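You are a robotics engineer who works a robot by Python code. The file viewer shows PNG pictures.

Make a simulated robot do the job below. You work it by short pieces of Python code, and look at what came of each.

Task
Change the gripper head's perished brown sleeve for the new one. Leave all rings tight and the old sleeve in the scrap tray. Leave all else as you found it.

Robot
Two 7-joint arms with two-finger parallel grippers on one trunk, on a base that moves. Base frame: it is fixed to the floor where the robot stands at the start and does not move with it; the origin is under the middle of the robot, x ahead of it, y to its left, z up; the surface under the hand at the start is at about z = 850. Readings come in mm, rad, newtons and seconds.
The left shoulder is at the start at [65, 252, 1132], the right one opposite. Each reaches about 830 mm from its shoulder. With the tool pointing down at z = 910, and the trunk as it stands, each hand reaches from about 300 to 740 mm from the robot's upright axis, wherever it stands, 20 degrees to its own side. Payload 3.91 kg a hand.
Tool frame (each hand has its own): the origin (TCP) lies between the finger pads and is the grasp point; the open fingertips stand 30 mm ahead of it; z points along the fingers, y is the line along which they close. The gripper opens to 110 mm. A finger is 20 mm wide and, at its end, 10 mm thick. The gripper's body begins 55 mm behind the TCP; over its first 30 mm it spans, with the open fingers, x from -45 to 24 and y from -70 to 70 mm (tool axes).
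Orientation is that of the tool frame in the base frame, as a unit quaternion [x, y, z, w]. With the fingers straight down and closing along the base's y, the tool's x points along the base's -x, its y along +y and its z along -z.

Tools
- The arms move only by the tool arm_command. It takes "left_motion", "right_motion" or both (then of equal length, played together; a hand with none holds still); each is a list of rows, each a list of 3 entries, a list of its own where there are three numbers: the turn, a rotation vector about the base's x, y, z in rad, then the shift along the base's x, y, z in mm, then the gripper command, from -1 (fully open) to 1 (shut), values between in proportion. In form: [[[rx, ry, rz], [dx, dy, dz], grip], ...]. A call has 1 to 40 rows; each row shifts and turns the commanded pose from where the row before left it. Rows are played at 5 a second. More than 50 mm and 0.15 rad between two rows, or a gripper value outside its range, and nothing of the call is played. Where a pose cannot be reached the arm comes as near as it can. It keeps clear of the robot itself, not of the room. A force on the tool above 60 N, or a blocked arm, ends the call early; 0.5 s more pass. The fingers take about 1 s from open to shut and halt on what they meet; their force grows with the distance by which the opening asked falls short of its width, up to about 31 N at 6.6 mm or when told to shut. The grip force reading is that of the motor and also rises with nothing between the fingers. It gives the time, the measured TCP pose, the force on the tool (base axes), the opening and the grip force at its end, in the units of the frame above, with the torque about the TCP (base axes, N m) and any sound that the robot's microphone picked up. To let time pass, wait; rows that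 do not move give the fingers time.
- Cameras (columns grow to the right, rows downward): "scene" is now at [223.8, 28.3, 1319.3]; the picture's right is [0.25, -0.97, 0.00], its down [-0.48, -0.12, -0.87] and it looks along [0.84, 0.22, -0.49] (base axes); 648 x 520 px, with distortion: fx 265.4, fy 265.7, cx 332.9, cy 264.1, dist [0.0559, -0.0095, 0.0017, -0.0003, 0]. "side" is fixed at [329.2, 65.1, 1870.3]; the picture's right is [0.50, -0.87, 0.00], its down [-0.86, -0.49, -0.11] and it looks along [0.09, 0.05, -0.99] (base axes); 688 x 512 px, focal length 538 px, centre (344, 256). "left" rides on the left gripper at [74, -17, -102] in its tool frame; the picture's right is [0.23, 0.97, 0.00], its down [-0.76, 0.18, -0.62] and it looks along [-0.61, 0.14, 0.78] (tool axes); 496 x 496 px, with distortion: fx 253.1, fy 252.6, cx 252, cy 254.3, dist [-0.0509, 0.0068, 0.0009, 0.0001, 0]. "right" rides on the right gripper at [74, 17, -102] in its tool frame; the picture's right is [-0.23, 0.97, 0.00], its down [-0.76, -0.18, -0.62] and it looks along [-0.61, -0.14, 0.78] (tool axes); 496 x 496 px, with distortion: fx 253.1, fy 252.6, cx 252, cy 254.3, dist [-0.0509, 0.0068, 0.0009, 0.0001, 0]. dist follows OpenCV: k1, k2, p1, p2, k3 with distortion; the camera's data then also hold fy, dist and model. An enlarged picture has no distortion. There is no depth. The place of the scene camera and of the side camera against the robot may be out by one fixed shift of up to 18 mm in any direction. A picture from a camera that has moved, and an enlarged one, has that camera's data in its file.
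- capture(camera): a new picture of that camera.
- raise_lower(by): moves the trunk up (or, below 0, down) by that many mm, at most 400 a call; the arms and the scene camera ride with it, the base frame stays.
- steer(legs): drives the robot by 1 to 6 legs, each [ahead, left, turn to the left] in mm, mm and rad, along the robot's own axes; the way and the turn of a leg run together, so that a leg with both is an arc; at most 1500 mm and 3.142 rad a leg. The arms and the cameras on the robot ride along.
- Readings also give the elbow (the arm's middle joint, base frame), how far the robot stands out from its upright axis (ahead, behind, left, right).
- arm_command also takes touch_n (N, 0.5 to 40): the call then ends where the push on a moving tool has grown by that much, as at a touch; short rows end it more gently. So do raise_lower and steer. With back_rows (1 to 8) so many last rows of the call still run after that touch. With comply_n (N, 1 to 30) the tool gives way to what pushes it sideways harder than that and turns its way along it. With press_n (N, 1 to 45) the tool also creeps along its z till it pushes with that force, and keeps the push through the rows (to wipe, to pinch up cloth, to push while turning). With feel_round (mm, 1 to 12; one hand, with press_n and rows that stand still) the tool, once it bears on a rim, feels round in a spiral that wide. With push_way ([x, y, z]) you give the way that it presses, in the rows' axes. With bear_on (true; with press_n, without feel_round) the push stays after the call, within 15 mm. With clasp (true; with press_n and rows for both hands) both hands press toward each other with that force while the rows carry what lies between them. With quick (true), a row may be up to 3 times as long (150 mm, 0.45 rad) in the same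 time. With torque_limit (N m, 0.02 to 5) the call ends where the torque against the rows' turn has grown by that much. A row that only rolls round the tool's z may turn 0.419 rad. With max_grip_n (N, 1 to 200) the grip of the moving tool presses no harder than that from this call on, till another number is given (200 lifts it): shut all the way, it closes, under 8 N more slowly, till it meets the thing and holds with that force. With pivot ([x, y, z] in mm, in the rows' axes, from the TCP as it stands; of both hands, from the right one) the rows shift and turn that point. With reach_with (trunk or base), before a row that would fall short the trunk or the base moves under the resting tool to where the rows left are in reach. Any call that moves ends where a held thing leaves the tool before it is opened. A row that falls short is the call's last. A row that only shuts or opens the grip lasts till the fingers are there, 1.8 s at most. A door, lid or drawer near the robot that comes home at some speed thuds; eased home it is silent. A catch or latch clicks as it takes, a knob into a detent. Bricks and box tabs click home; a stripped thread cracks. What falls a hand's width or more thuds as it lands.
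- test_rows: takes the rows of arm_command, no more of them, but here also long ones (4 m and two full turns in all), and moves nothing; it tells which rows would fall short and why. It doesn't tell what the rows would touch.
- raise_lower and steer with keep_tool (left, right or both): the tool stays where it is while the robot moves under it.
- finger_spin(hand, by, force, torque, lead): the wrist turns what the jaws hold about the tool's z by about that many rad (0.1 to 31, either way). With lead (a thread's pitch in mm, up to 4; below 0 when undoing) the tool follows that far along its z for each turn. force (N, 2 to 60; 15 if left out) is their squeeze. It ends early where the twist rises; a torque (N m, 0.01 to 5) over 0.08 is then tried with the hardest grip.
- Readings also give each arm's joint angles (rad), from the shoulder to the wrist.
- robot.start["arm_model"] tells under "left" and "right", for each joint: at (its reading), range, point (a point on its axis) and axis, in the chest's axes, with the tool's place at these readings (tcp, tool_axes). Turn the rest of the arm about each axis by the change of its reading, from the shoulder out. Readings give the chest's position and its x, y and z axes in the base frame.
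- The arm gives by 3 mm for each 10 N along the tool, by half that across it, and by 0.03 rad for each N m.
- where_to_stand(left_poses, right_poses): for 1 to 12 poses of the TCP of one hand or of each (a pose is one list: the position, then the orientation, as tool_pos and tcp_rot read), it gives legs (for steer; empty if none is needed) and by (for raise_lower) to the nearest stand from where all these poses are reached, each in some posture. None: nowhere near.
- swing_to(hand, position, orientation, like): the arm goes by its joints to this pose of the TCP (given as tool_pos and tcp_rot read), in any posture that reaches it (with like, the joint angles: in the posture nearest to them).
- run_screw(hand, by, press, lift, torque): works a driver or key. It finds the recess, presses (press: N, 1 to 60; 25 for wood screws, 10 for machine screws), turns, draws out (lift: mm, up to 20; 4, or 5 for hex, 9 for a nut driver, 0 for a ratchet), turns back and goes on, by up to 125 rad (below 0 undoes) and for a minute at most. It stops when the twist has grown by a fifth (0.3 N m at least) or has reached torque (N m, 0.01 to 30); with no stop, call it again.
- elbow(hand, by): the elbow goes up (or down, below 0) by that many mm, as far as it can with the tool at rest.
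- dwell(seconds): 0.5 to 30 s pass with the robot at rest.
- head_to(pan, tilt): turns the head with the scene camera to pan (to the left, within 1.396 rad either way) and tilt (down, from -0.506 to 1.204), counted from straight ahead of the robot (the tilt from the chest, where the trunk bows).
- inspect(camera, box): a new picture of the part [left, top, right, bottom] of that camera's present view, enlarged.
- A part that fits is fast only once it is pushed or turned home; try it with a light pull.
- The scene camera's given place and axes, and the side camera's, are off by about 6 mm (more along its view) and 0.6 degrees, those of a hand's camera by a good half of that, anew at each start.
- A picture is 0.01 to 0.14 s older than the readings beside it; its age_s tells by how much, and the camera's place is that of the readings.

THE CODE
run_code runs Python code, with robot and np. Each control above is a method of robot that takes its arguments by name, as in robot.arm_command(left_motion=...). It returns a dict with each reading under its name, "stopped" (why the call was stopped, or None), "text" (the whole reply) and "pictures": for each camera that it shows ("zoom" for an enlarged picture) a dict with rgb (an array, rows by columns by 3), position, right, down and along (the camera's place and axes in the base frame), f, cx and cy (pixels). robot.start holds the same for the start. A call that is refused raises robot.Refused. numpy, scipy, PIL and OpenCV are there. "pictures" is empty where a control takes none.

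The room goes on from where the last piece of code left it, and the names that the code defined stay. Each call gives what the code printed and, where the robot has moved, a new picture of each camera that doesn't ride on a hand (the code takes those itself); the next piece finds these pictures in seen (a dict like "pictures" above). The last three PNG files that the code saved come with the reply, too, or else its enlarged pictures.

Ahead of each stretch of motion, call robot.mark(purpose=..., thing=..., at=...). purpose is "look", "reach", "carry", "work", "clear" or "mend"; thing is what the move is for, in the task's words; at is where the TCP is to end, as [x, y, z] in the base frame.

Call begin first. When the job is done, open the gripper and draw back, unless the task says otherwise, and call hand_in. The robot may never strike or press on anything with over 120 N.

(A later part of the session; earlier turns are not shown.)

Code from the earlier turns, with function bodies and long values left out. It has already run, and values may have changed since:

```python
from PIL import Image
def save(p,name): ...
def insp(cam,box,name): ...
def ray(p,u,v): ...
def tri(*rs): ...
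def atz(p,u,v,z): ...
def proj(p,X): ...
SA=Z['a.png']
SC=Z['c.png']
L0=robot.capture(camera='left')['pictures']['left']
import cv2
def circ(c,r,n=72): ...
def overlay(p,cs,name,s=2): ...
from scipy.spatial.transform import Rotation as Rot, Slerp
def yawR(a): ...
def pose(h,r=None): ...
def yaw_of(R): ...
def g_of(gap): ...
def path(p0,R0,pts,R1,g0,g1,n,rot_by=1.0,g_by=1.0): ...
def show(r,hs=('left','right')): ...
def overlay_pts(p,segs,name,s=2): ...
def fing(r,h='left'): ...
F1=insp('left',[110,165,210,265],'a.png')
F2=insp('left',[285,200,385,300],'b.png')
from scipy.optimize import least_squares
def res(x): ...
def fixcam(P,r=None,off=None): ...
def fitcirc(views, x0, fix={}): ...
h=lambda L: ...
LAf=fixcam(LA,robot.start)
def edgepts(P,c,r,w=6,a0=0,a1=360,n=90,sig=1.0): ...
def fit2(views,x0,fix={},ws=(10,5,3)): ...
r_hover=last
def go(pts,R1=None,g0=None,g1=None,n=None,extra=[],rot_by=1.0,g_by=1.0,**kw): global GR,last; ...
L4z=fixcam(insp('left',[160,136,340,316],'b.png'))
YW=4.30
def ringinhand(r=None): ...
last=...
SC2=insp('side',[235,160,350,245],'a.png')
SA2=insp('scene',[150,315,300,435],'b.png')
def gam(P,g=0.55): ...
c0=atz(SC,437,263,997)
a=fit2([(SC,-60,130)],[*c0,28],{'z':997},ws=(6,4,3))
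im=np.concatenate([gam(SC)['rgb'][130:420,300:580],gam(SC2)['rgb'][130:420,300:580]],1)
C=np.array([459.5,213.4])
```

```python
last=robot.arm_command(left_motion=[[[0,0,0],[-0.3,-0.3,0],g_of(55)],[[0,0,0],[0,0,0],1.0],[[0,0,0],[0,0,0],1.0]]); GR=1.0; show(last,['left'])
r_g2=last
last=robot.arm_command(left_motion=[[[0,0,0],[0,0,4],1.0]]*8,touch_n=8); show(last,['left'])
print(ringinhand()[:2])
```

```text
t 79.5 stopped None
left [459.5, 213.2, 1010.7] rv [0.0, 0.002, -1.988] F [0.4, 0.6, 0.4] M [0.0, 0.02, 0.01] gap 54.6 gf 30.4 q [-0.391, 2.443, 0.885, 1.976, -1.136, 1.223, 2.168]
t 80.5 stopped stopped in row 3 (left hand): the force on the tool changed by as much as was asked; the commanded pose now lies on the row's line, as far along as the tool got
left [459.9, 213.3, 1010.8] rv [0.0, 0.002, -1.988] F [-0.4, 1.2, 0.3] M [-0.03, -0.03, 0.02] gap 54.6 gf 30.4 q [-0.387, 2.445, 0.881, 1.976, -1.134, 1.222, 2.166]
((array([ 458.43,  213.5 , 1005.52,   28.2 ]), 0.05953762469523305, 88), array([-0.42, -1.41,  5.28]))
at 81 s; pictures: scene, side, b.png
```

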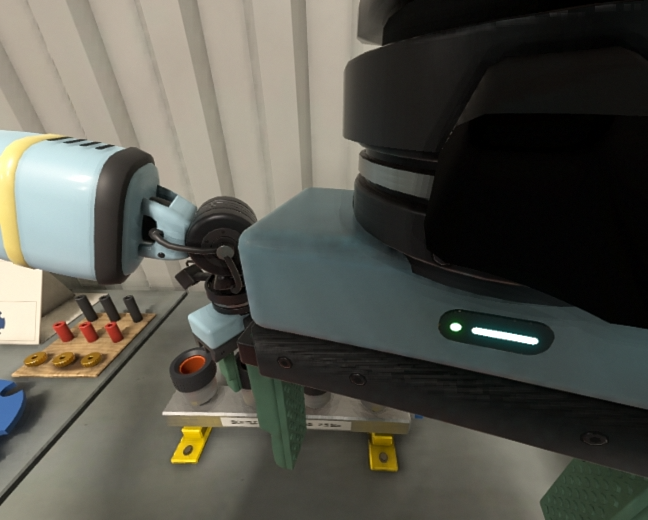

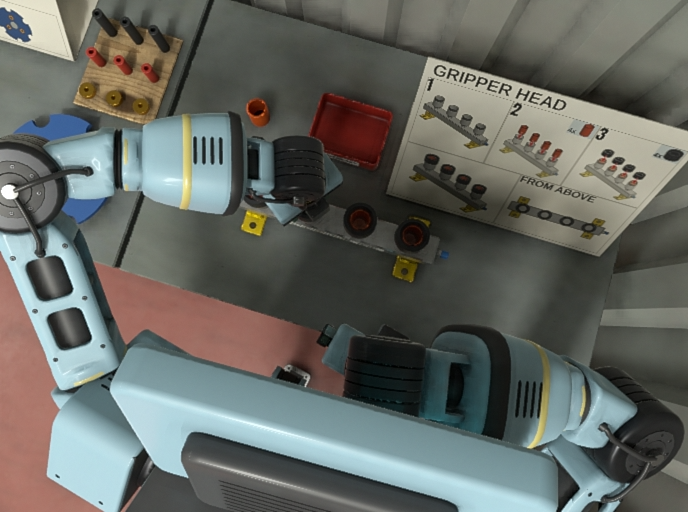

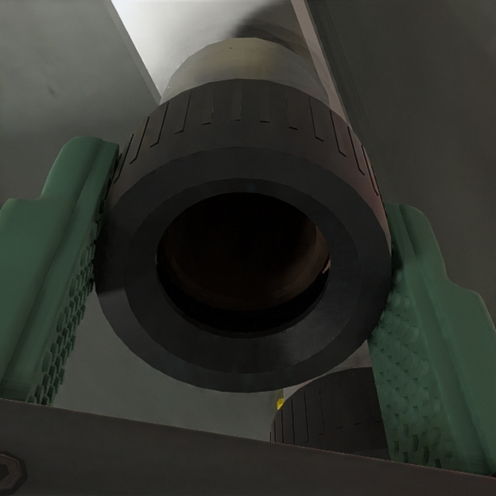

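```python
robot.mark(purpose='work',thing='ring',at=[*C,1042])
rows=[[[0,0,0.18],[0,0,0.45],1.0]]*4+[[[0,0,0],[0,0,4],1.0]]*7
last=robot.arm_command(left_motion=rows,touch_n=10); show(last,['left'])
YWc=float(np.mod(yaw_of(pose('left')[1])[2],2*np.pi)); print(YWc)
L6=robot.capture(camera='left')['pictures']['left']; save(L6,'a.png')
_=insp('left',[160,136,340,316],'b.png')
```

```text
t 83.1 stopped None
left [459.5, 213.8, 1042.0] rv [0.002, 0.0, -1.267] F [0.9, 0.5, 0.1] M [0.02, -0.02, 0.01] gap 54.6 gf 29.8 q [-0.312, 2.456, 0.873, 1.953, -1.059, 1.257, 2.852]
5.016182869223471
at 83 s; pictures: scene, side, a.png, b.png
```

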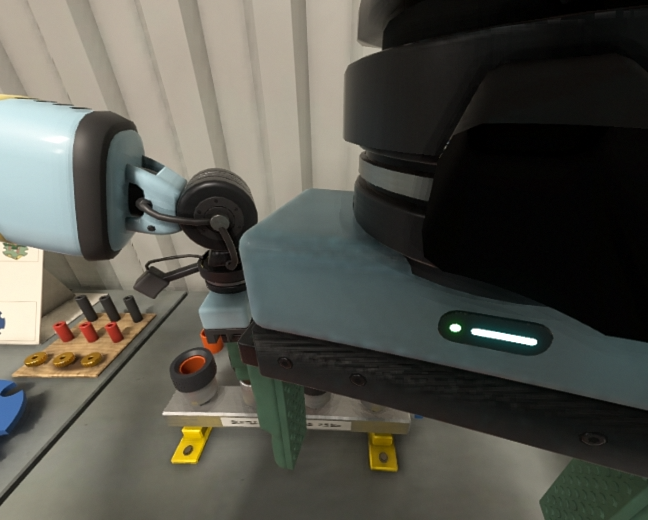

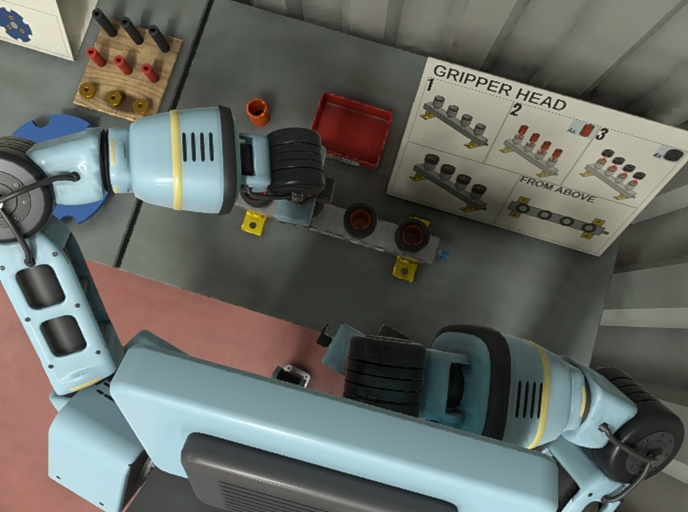

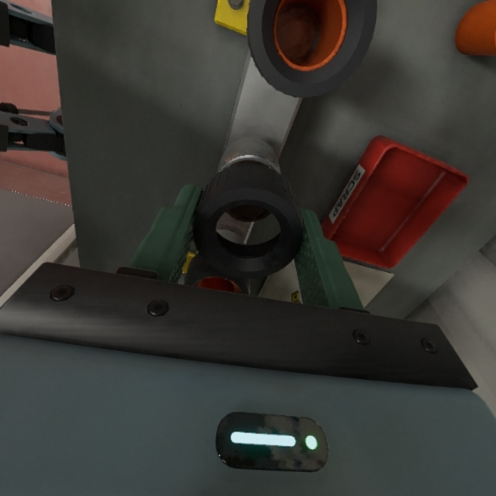

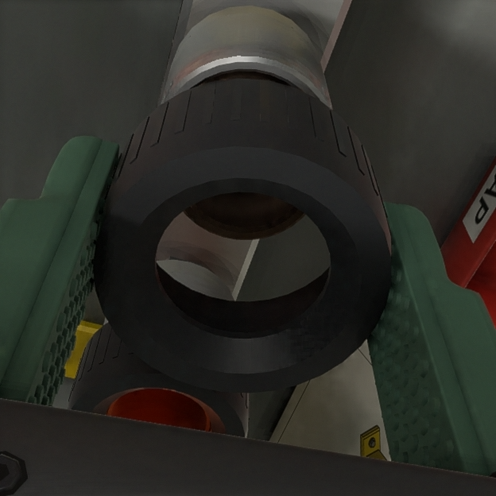

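```python
YW=4.7
robot.mark(purpose='carry',thing='ring',at=[475,420,887])
pts=[[460,232,1060],[468,335,1060],[474,410,1015],[475,420,965],[475,420,898]]
go(pts,yawR(YW),n=14)
if not last['stopped']:
    last=robot.arm_command(left_motion=[[[0,0,0],[0,0,-3],1.0]]*7,touch_n=3); show(last,['left'])
r_set=last
L5=robot.capture(camera='left')['pictures']['left']; save(L5,'a.png')
print(ringinhand()[:2])
SC3=insp('side',[283,180,333,230],'c.png')
```

```text
t 86.3 stopped None
left [475.0, 418.6, 895.8] rv [0.0, -0.002, -1.575] F [-0.9, 0.8, -0.6] M [0.0, -0.02, 0.02] gap 54.6 gf 30.5 q [-0.508, 2.039, 0.661, 1.801, -1.393, 1.159, 2.108]
t 88.2 stopped stopped in row 7 (left hand): the force on the tool changed by as much as was asked; the commanded pose now lies on the row's line, as far along as the tool got
left [474.2, 420.8, 882.3] rv [0.0, -0.002, -1.575] F [0.5, 0.0, 1.5] M [0.02, 0.01, -0.02] gap 54.6 gf 29.8 q [-0.536, 2.047, 0.649, 1.792, -1.401, 1.121, 2.11]
((array([473.68, 419.67, 876.6 ,  28.2 ]), 0.05992136203341403, 89), array([-1.12, -0.52,  5.7 ]))
at 88 s; pictures: scene, side, a.png, b.png, c.png
```

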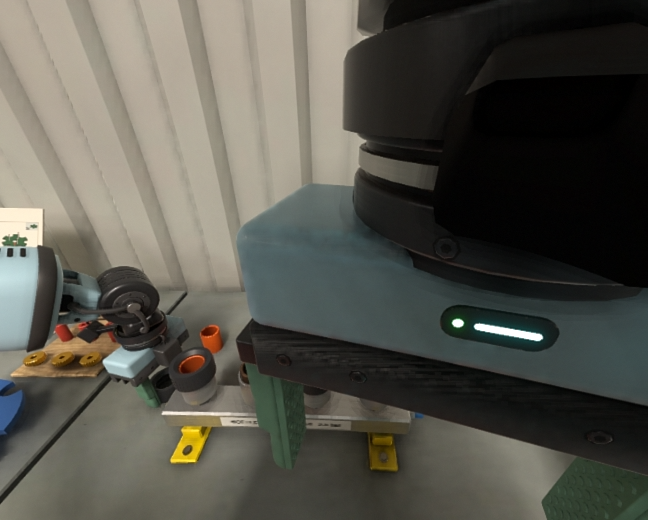

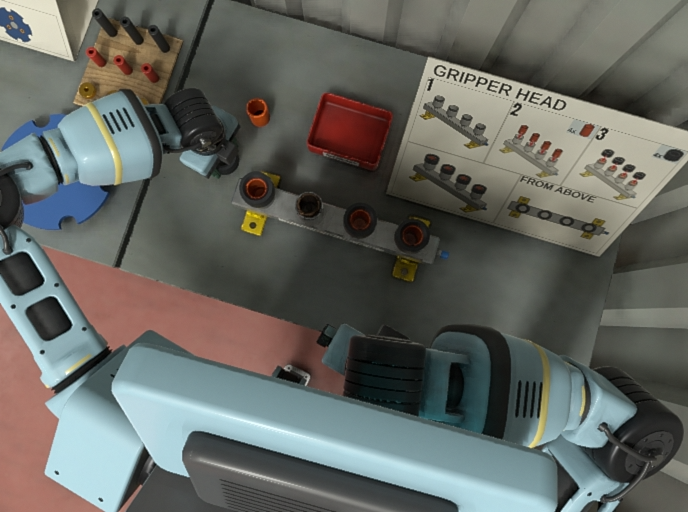

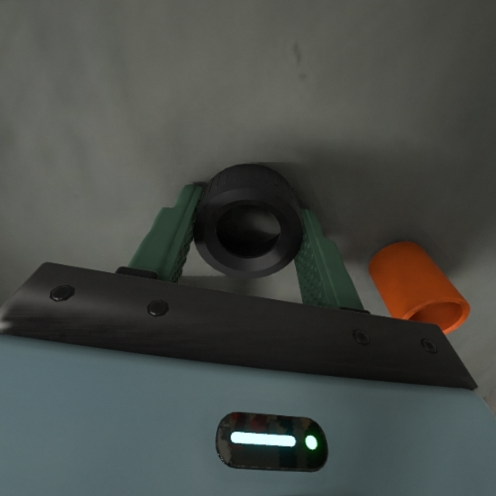

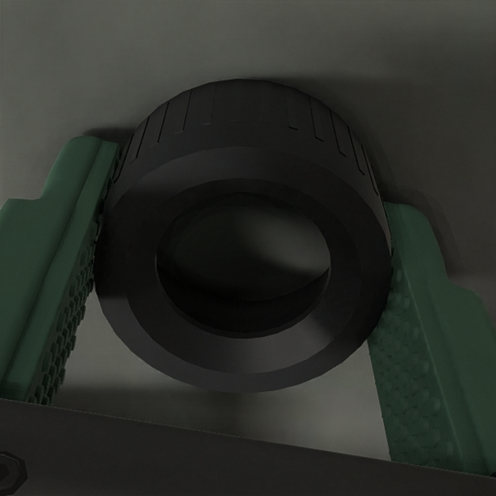

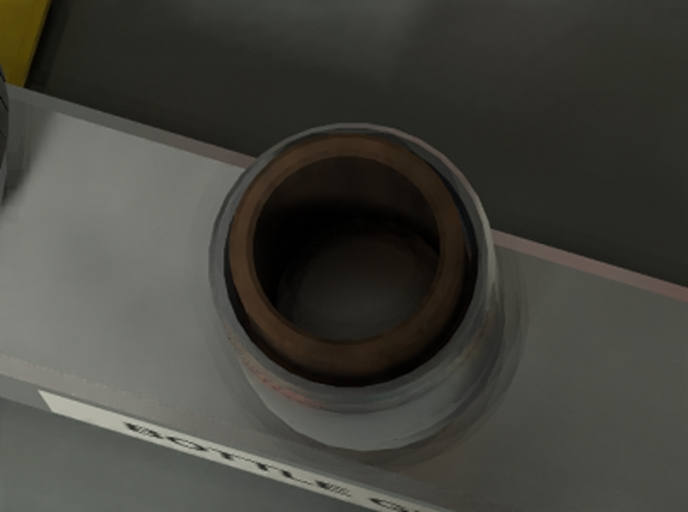

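```python
L5n=fixcam(insp('left',[355,225,485,355],'c.png'))
robot.mark(purpose='clear',thing='ring',at=[474,420,930])
last=robot.arm_command(left_motion=[[[0,0,0],[0,0,0],g_of(68)]]); GR=g_of(68); show(last,['left'])
L5r=fixcam(insp('left',[160,136,340,316],'a.png')); r_rel=last
robot.mark(purpose='reach',thing='brown sleeve',at=[*C,1012])
p0,R0=pose('left')
pts=[[p0[0],p0[1],930],[474,412,1005],[468,335,1052],[461,245,1052],[*C,1040]]
go(pts,yawR(YW),g1=g_of(58),n=14)
r_h2=last
L7=robot.capture(camera='left')['pictures']['left']; save(L7,'a.png')
uv=proj(fixcam(L7),[*C,985]); 
L7z=fixcam(insp('left',[int(uv[0]-55),int(uv[1]-60),int(uv[0]+55),int(uv[1]+50)],'b.png'))
overlay(L7z,[([*C,990],19),([*C,978],23)],'b.png')
```

```text
t 88.7 stopped None
left [474.2, 420.8, 882.2] rv [0.0, -0.002, -1.575] F [-0.9, 0.0, -0.4] M [-0.04, 0.01, 0.0] gap 68.3 gf 0.2 q [-0.536, 2.047, 0.649, 1.792, -1.401, 1.121, 2.11]
t 92.0 stopped None
left [459.6, 212.9, 1039.4] rv [0.002, 0.002, -1.585] F [-0.3, 0.0, -0.5] M [0.04, 0.0, 0.02] gap 58.1 gf 0.0 q [-0.323, 2.456, 0.89, 1.953, -1.068, 1.269, 2.541]
at 92 s; pictures: scene, side, c.png, a.png, b.png
```

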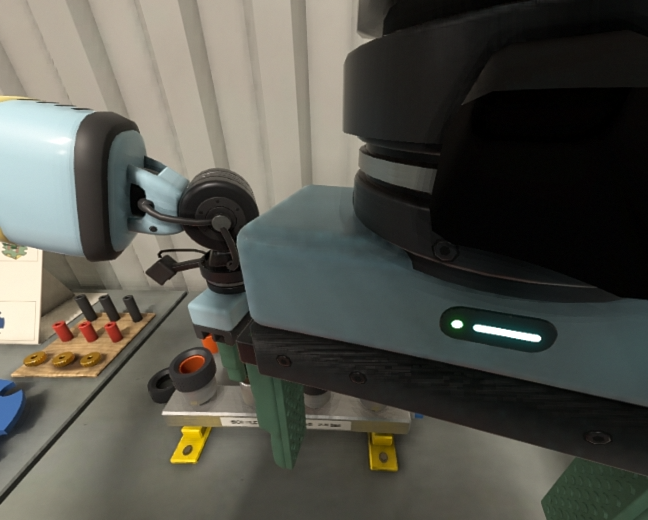

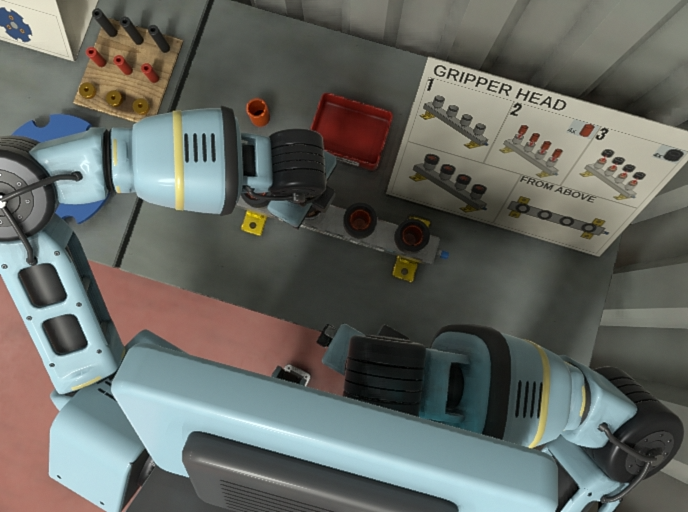

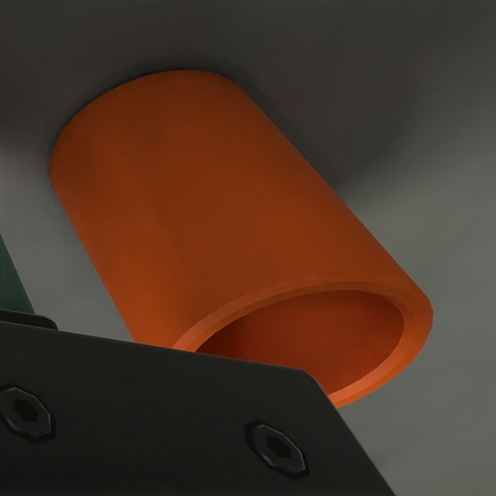

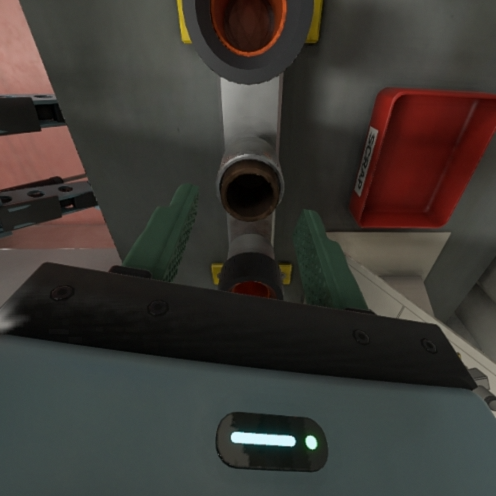

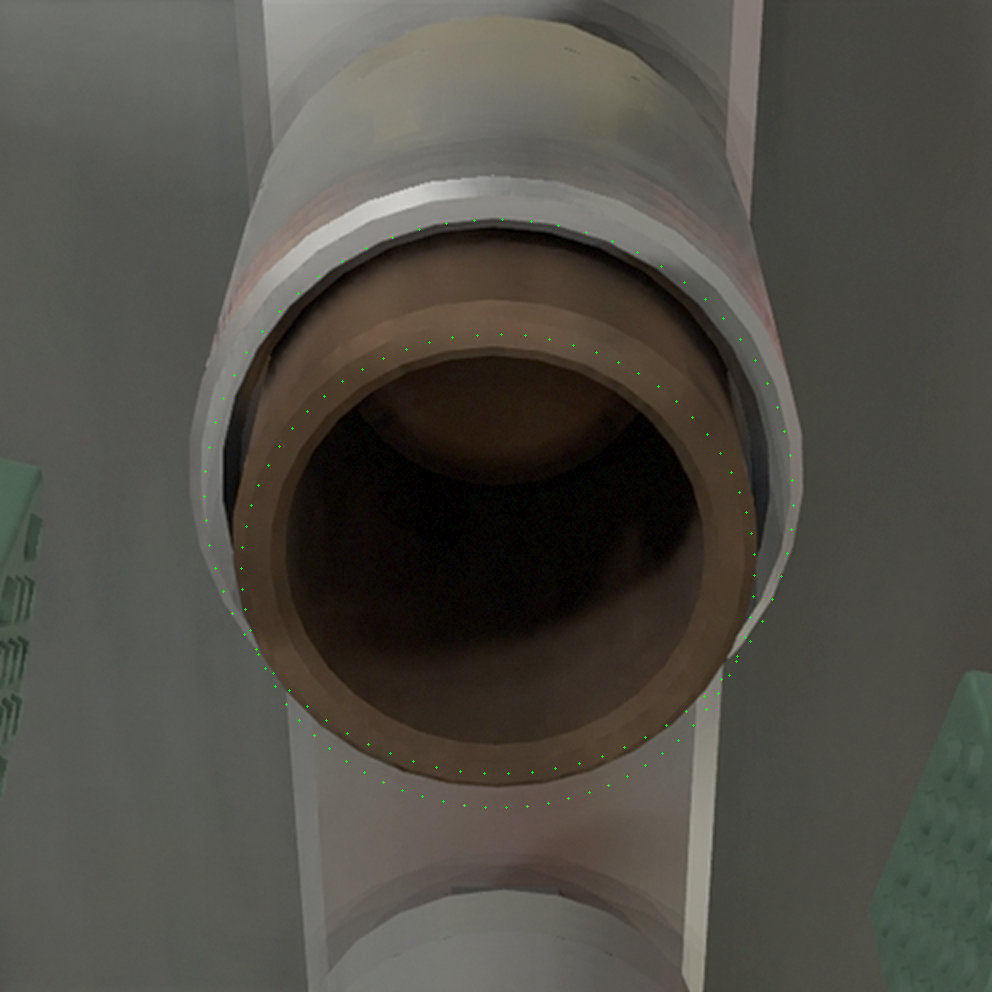

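```python
print('cup outer',fit2([(L7z,-30,20),(L7z,160,200),(L7z,50,130)],[*C,974,24.3],{'y':213.4},ws=(8,4,3)))
print('cup bore',fit2([(L7z,10,170)],[*C,975,22],{'y':213.4},ws=(6,4,3)))
print('sleeve bore',fit2([(L7z,0,360)],[*C,988,15.7],{'y':213.4},ws=(8,4,3)))
print('sleeve outer',fit2([(L7z,200,340)],[*C,989,19.5],{'y':213.4},ws=(8,4,3)))
overlay(L7z,[([*C,990],18.5),([*C,974],24.3),([*C,975],21.8)],'b.png')
# new sleeve
a=fit2([(LAf,0,360),(L5n,-20,170)],[581,402,898,19],ws=(8,4,3)); print('new top',a)
b=fit2([(LAf,130,250),(L5n,70,170)],[581,402,850,19],ws=(8,4,3)); print('new foot',b)
overlay(L5n,[(a[0][:3],a[0][3]),(b[0][:3],b[0][3])],'c.png')
L7t=fixcam(insp('left',[336,75,496,235],'a.png'))
for uv in [(135,48),(55,455),(345,462)]: print([atz(L7t,*uv,z) for z in (880,885)])
```

```text
cup outer (array([459.22, 213.4 , 973.09,  24.5 ]), 0.03680665216066892, 260)
cup bore (array([459.24, 213.4 , 974.22,  21.76]), 0.03440871358229103, 90)
sleeve bore (array([459.23, 213.4 , 985.67,  15.8 ]), 0.023313387169156208, 90)
sleeve outer (array([459.27, 213.4 , 985.47,  19.87]), 0.03492491544645837, 76)
new top (array([581.62, 403.4 , 898.52,  17.25]), 0.28487212045640575, 129)
new foot (array([585.02, 401.88, 847.58,  19.58]), 0.12693845336813325, 135)
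[array([558.44, 296.09, 880.  ]), array([556.28, 295.91, 885.  ])]
[array([600.81, 158.9 , 880.  ]), array([597.85, 161.33, 885.  ])]
[array([724.73, 182.36, 880.  ]), array([719.41, 184.34, 885.  ])]
at 92 s; pictures: b.png, c.png, a.png
```

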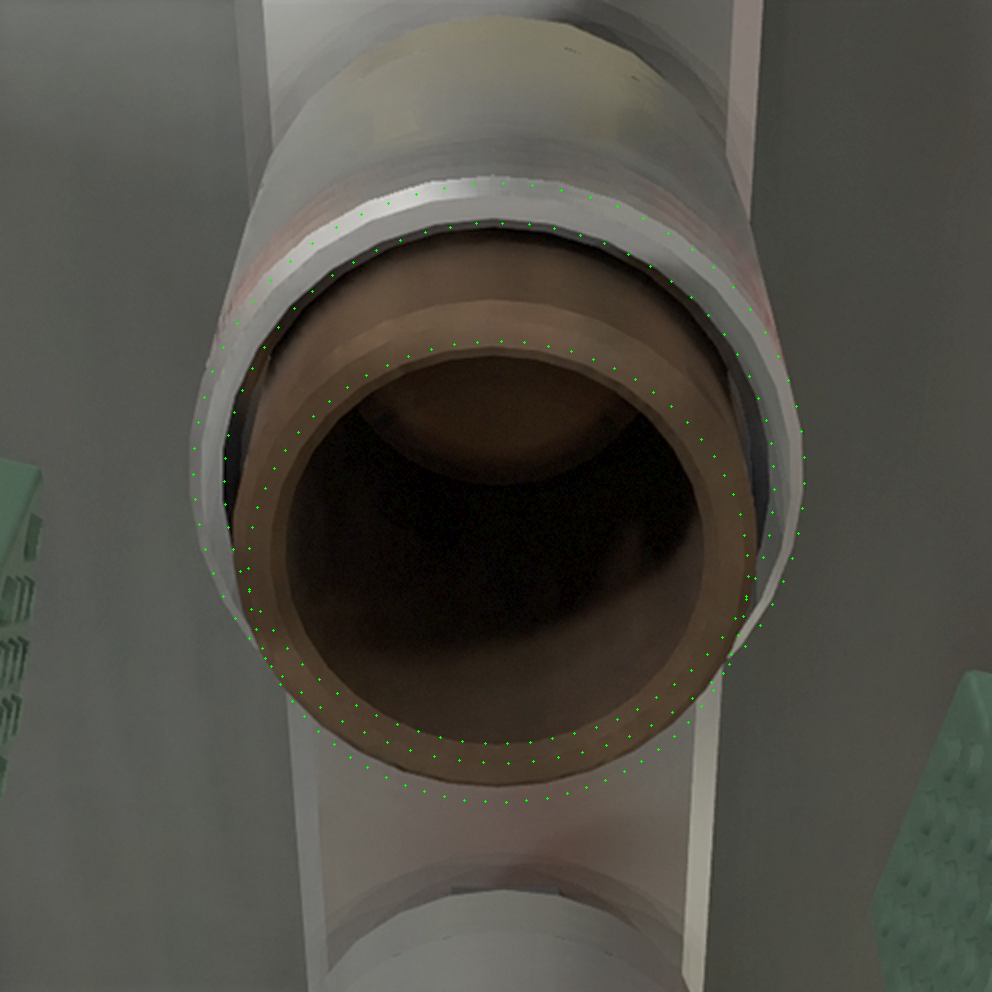

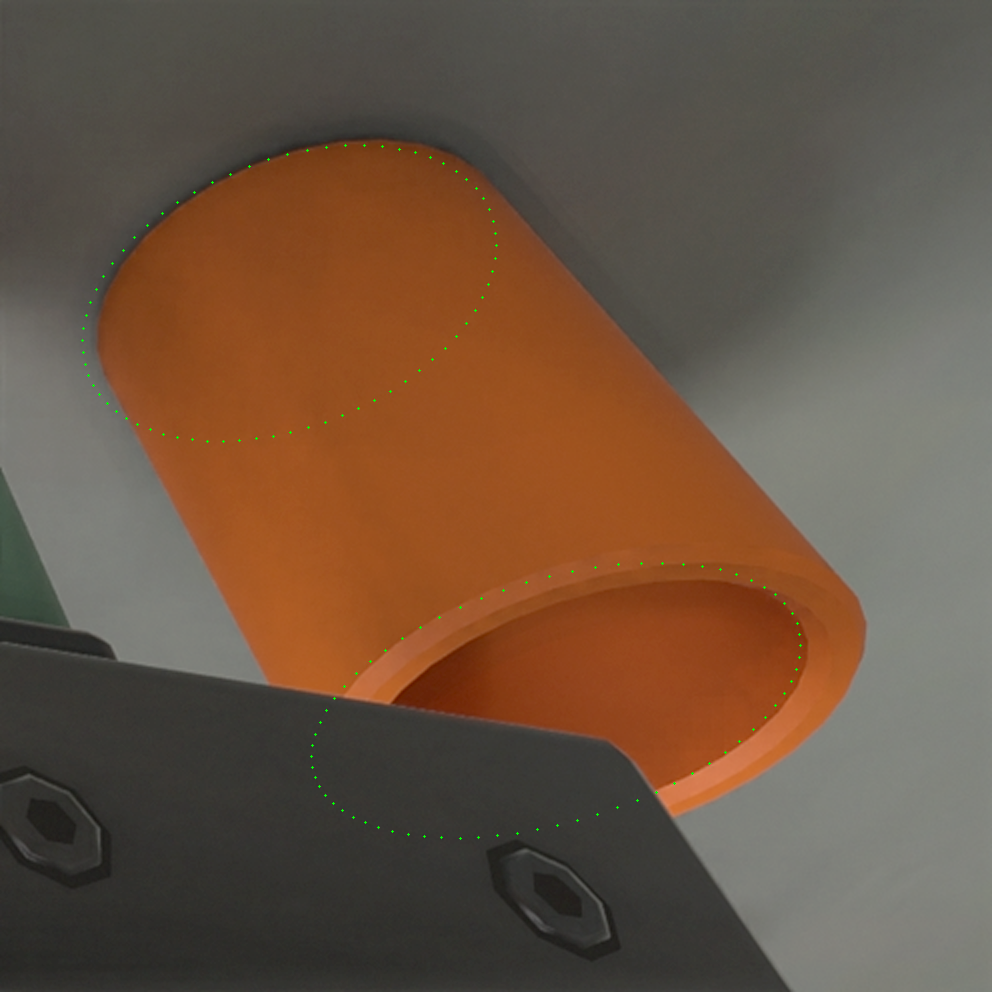

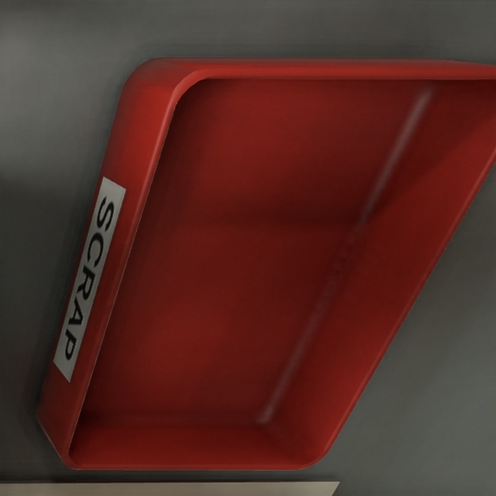

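```python
robot.mark(purpose='reach',thing='brown sleeve',at=[459.3,213.4,1008])
go([[459.3,213.4,1008]],yawR(YW),g1=g_of(52),n=3)
r_s=last
uv=proj(fixcam(robot.capture(camera='left')['pictures']['left']),[*C,982])
L8z=fixcam(insp('left',[int(uv[0]-70),int(uv[1]-70),int(uv[0]+70),int(uv[1]+70)],'b.png'))
for nm,a0,a1,x0 in [('cup bore',10,170,[*C,974.2,21.76]),('sleeve bore',0,360,[*C,985.7,15.8])]:
    print(nm,fit2([(L7z,a0,a1),(L8z,a0,a1)],x0,ws=(10,6,3)), fit2([(L8z,a0,a1)],x0,{'r':x0[3]},ws=(10,6,3)))
overlay(L8z,[([*C,985.7],15.8),([*C,974.2],21.8)],'b.png')
```

```text
t 93.0 stopped None
left [459.0, 213.4, 1008.6] rv [-0.007, -0.002, -1.584] F [-0.4, 0.4, -0.7] M [0.01, -0.06, -0.01] gap 52.7 gf 0.1 q [-0.375, 2.45, 0.864, 1.977, -1.122, 1.206, 2.562]
cup bore (array([457.95, 217.91, 986.05,  20.77]), 0.12394951654739472, 139) (array([458.34, 216.62, 985.36,  21.76]), 0.1861460037496947, 68)
sleeve bore (array([458.2 , 217.29, 993.99,  15.1 ]), 0.14241255715681245, 138) (array([458.38, 212.9 , 987.22,  15.8 ]), 0.04832655346320358, 87)
at 93 s; pictures: scene, side, b.png
```

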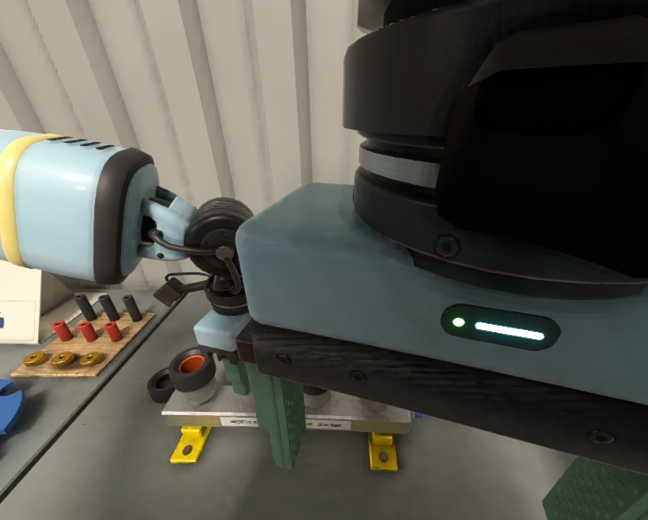

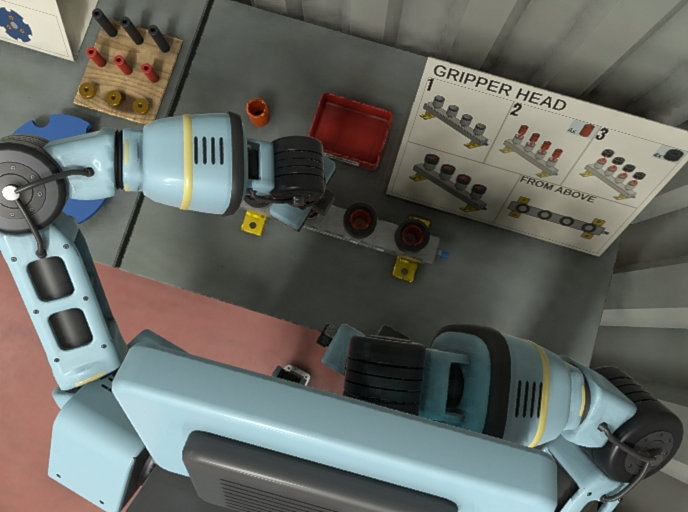

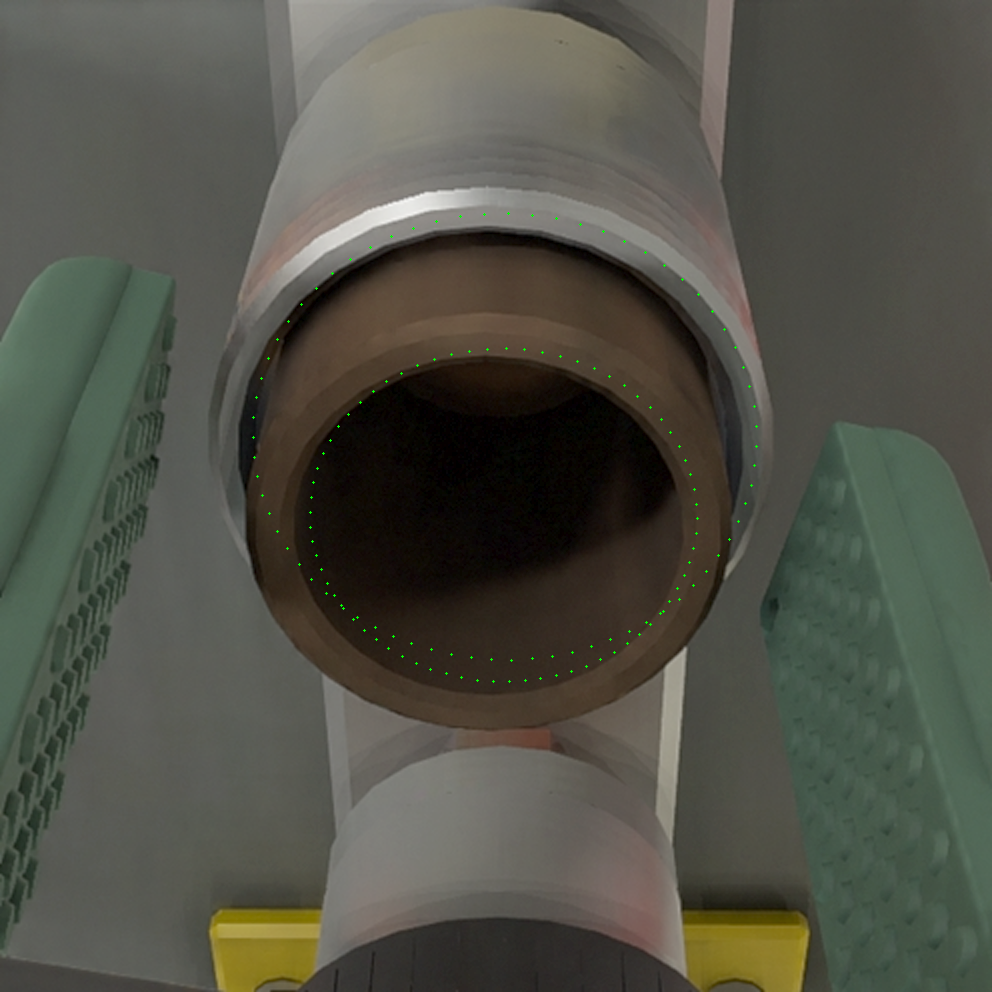

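```python
last=robot.arm_command(left_motion=[[[0,0,0],[-0.3,0,-1.2],g_of(42)],[[0,0,0],[0,0,0],1.0],[[0,0,0],[0,0,0],1.0]]); GR=1.0; show(last,['left'])
r_gs=last
L9z=fixcam(insp('left',[int(uv[0]-70),int(uv[1]-70),int(uv[0]+70),int(uv[1]+70)],'a.png'))
robot.mark(purpose='work',thing='brown sleeve',at=[459,213.4,1055])
last=robot.arm_command(left_motion=[[[0,0,0],[0,0,5],1.0]]*10,touch_n=25); show(last,['left'])
L10z=fixcam(insp('left',[int(uv[0]-70),int(uv[1]-70),int(uv[0]+70),int(uv[1]+70)],'b.png'))
```

```text
t 94.0 stopped None
left [459.1, 213.1, 1008.7] rv [-0.007, -0.002, -1.584] F [3.4, -1.1, 3.3] M [0.07, 0.04, 0.03] gap 45.4 gf 31.3 q [-0.374, 2.449, 0.862, 1.977, -1.122, 1.203, 2.562]
t 95.3 stopped stopped in row 4 (left hand): the force on the tool changed by as much as was asked; the commanded pose now lies on the row's line, as far along as the tool got
left [459.2, 213.2, 1008.7] rv [-0.007, -0.002, -1.588] F [2.5, -0.4, -4.7] M [0.02, 0.09, -0.02] gap 45.4 gf 30.6 q [-0.367, 2.454, 0.855, 1.979, -1.117, 1.197, 2.559]
at 95 s; pictures: scene, side, a.png, b.png
```

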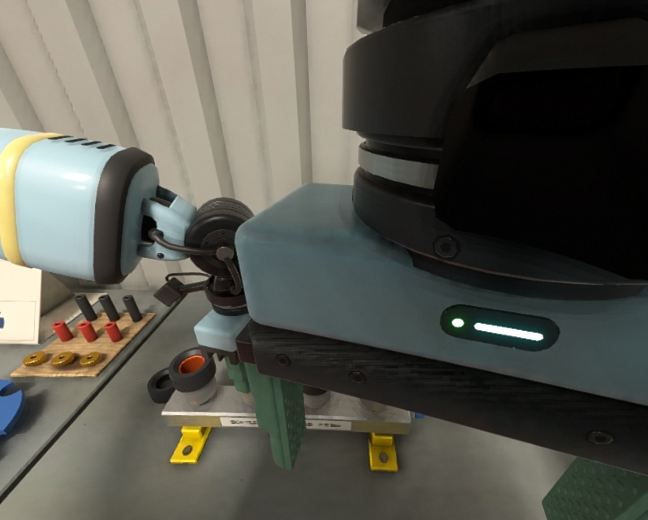

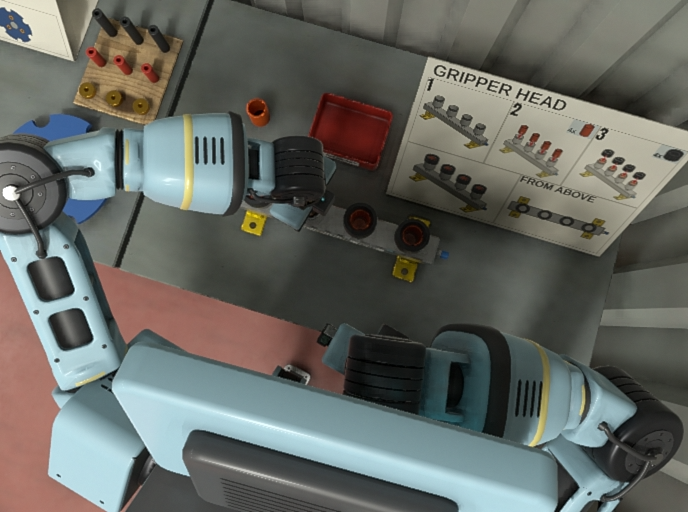

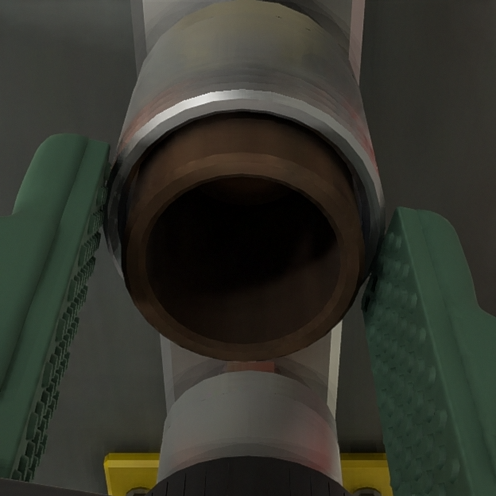

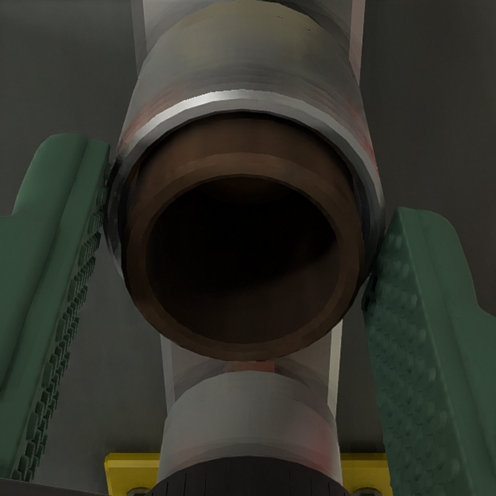

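```python
p,R=pose('left')
for y in (212,213.4,215,217):
    a=fit2([(L10z,20,160)],[458.5,y,976+(y-213.4)*1.8,21.5],{'y':y},ws=(12,6,3))
    b=fit2([(L10z,0,360)],[458.5,y,988+(y-213.4)*1.8,15.7],{'y':y},ws=(12,6,3))
    print(y,a,b)
Fa=fixcam(insp('left',[185,170,255,240],'a.png')); overlay_pts(Fa,fing(last),'a.png')
Fb=fixcam(insp('left',[250,180,320,250],'b.png')); overlay_pts(Fb,fing(last),'b.png')
SA3=insp('scene',[215,350,275,410],'c.png')
```

```text
212 (array([458.41, 212.  , 974.35,  22.06]), 0.06064616518107968, 90) (array([458.44, 212.  , 985.49,  15.99]), 0.029060638211738876, 80)
213.4 (array([458.72, 213.4 , 980.79,  23.14]), 0.18844863924462985, 65) (array([458.18, 213.4 , 987.78,  15.7 ]), 0.029327476037231293, 80)
215 (array([458.36, 215.  , 983.48,  22.6 ]), 0.18367071497871024, 65) (array([457.9 , 215.  , 990.4 ,  15.36]), 0.03193443045133826, 80)
217 (array([458.28, 217.  , 987.61,  22.48]), 0.16568766885730568, 59) (array([458.97, 217.  , 995.44,  16.54]), 0.11647121133215066, 63)
at 95 s; pictures: a.png, b.png, c.png
```

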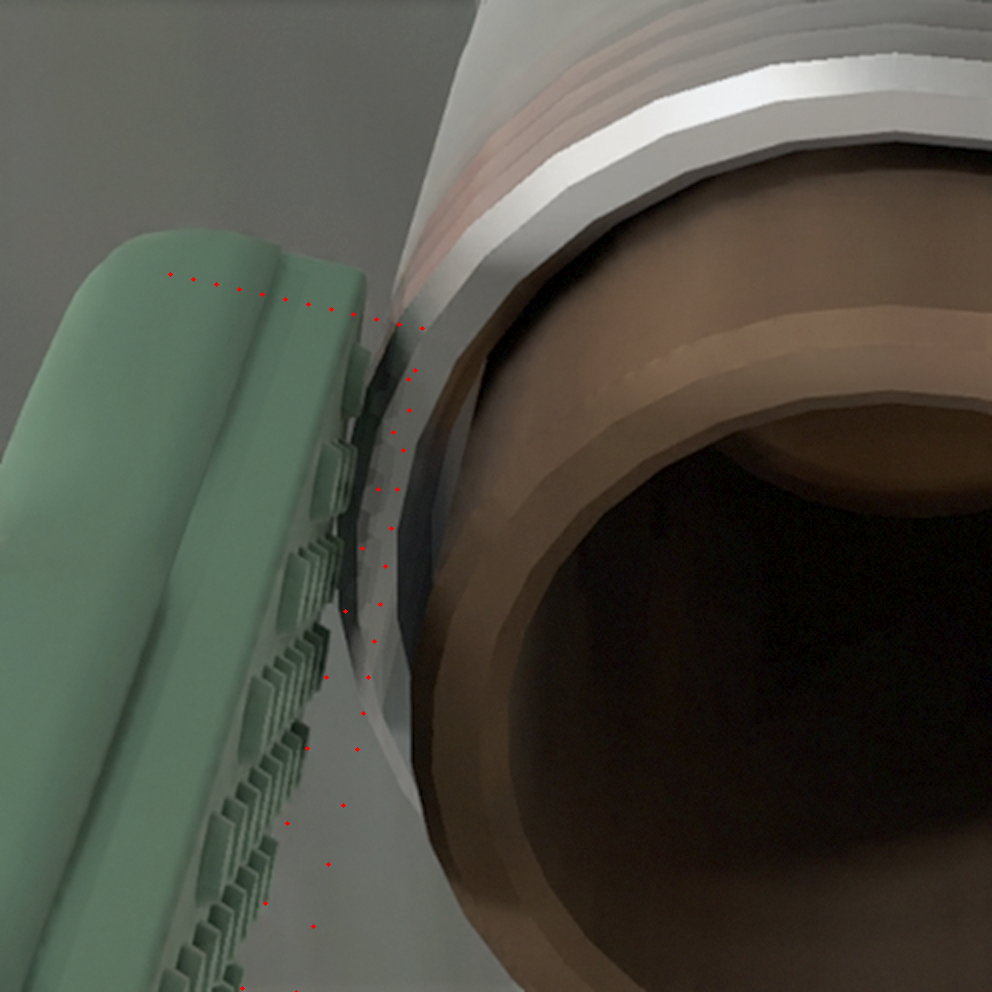

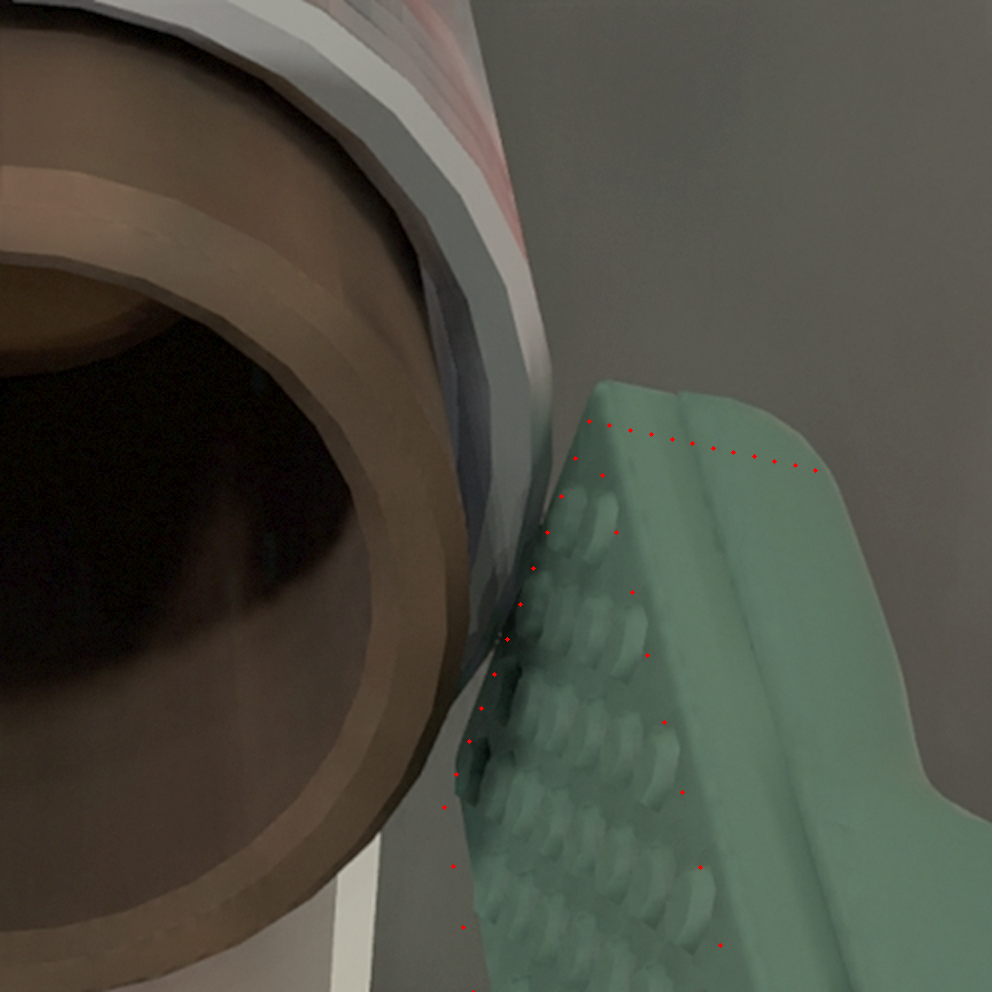

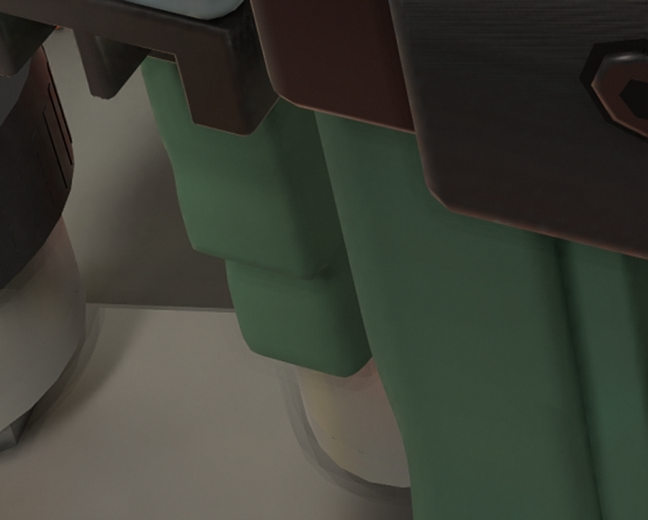

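```python
rc=robot.capture(camera='left'); print([k for k in rc.keys()])
Pc=rc['pictures']['left']
p,R=pose('left',robot.start)
Tpos=R.inv().apply(L0['position']-p); Tax=np.stack([R.inv().apply(L0[k]) for k in ('right','down','along')]); print(Tpos,np.round(Tax,4).tolist())
Tpos=np.array([74.,-17,-102]) if np.linalg.norm(Tpos-[74,-17,-102])<0.7 else Tpos
def toolcam(P,off=(0,0,0)):
    Q=dict(P); Q['position']=Tpos+np.array(off); Q['right'],Q['down'],Q['along']=Tax; return Q
def toolpose(P,rawpos):
    A=np.stack([P[k] for k in ('right','down','along')]); M=A.T@Tax; U,_,Vt=np.linalg.svd(M); Rm=Rot.from_matrix(U@Vt)
    return rawpos-Rm.apply(Tpos),Rm
print('now',toolpose(Pc,Pc['position'])[0],'last',last['left_tool_pos'])
print('hover',toolpose(F1,F1['position'])[0],r_hover['left_tool_pos'])
obs=[(F1,38.95,(10,-1),(708,187)),(F1,38.95,(-10,-1),(693,490)),(F2,38.95,(10,1),(334,129)),(F2,38.95,(-10,1),(214,386)),
     (Fa,22.7,(10,-1),(362,268)),(Fb,22.7,(10,1),(606,381)),(Fb,22.7,(-10,1),(456,760))]
def res(x):
    out=[]
    for P,g,(xx,sg),uv in obs:
        out+=list((proj(toolcam(P,x[:3]),np.array([xx,sg*(g+x[3]),30]))-((np.array(uv)+0.5)/2-0.5))*1255/P['f'])
    return np.array(out+[x[0]/3,x[1]/3,x[2]/3])
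s=least_squares(res,np.zeros(4)); print(s.x,s.fun)
```

```text
['stopped', 'text', 'taken', 'pictures']
[  74.24  -17.05 -101.55] [[0.2259, 0.9742, 0.0021], [-0.7602, 0.1777, -0.6248], [-0.609, 0.1397, 0.7807]]
now [ 459.57  214.48 1007.44] last [459.2, 213.2, 1008.7]
hover [ 456.35  211.59 1054.67] [456.5, 210.2, 1054.2]
[-0.86  2.33 -0.98  1.58] [ 0.62  0.79 -0.59 -0.08 -1.19 -1.68  0.12  0.61 -0.3   0.36 -0.32 -1.68
  1.78  1.8  -0.29  0.78 -0.33]
at 95 s; pictures: none, as the robot has not moved
```

```python
CAMOFF=s.x[:3].copy()
robot.mark(purpose='mend',thing='brown sleeve',at=[459.2,213.5,1012.5])
last=robot.arm_command(left_motion=[[[0,0,0],[0,0,0],g_of(51)],[[0,0,0],[0,0,2.8],g_of(51)],[[0,0,0],[0,0,0],g_of(44)],[[0,0,0],[0,0,0],1.0],[[0,0,0],[0,0,0],1.0]]); GR=1.0; show(last,['left'])
r_gs=last
L9z=insp('left',[180,140,320,280],'a.png'); print(toolpose(L9z,L9z['position'])[0])
```

```text
t 97.8 stopped None
left [459.7, 213.9, 1011.1] rv [-0.007, -0.002, -1.585] F [-0.2, 0.2, -0.4] M [0.02, 0.01, 0.01] gap 35.9 gf 30.6 q [-0.361, 2.456, 0.855, 1.976, -1.108, 1.204, 2.553]
[ 460.62  213.81 1009.95]
at 98 s; pictures: scene, side, a.png
```

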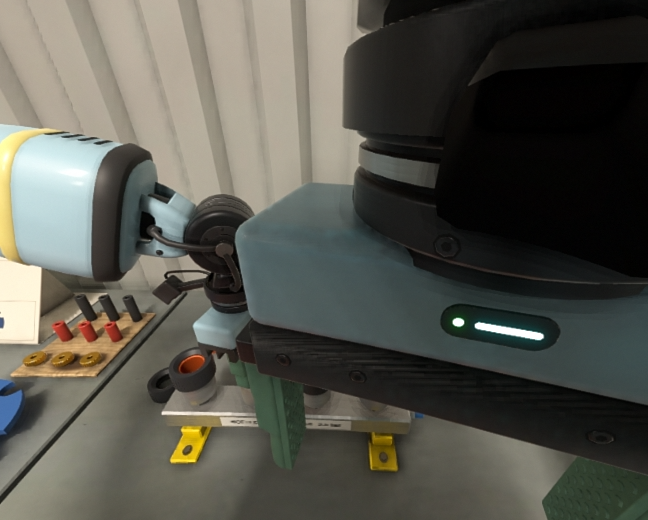

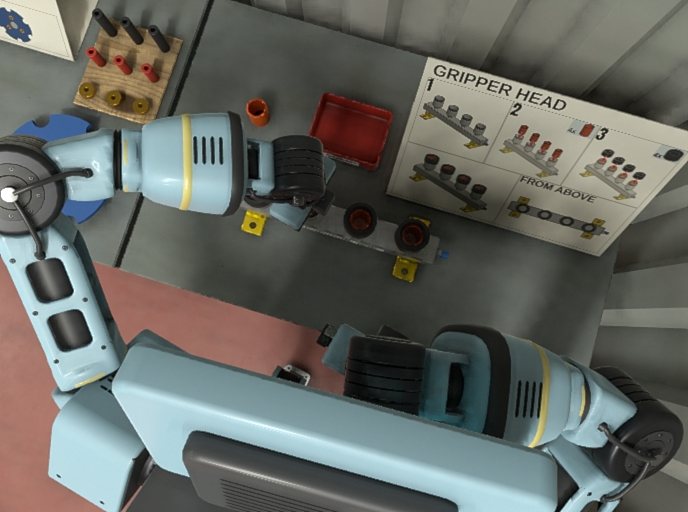

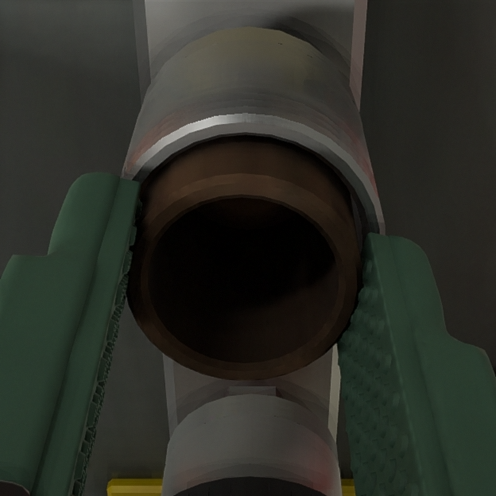

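```python
robot.mark(purpose='work',thing='brown sleeve',at=[459.5,213.7,1058])
last=robot.arm_command(left_motion=[[[0,0,0],[0,0,5],1.0]]*10,touch_n=25); show(last,['left'])
L10z=insp('left',[180,110,320,280],'b.png')
```

```text
t 100.2 stopped None
left [459.7, 214.1, 1061.7] rv [-0.007, 0.0, -1.585] F [0.6, -0.2, 0.5] M [-0.02, 0.0, -0.03] gap 35.9 gf 31.4 q [-0.274, 2.457, 0.89, 1.929, -1.011, 1.3, 2.505]
at 100 s; pictures: scene, side, b.png
```

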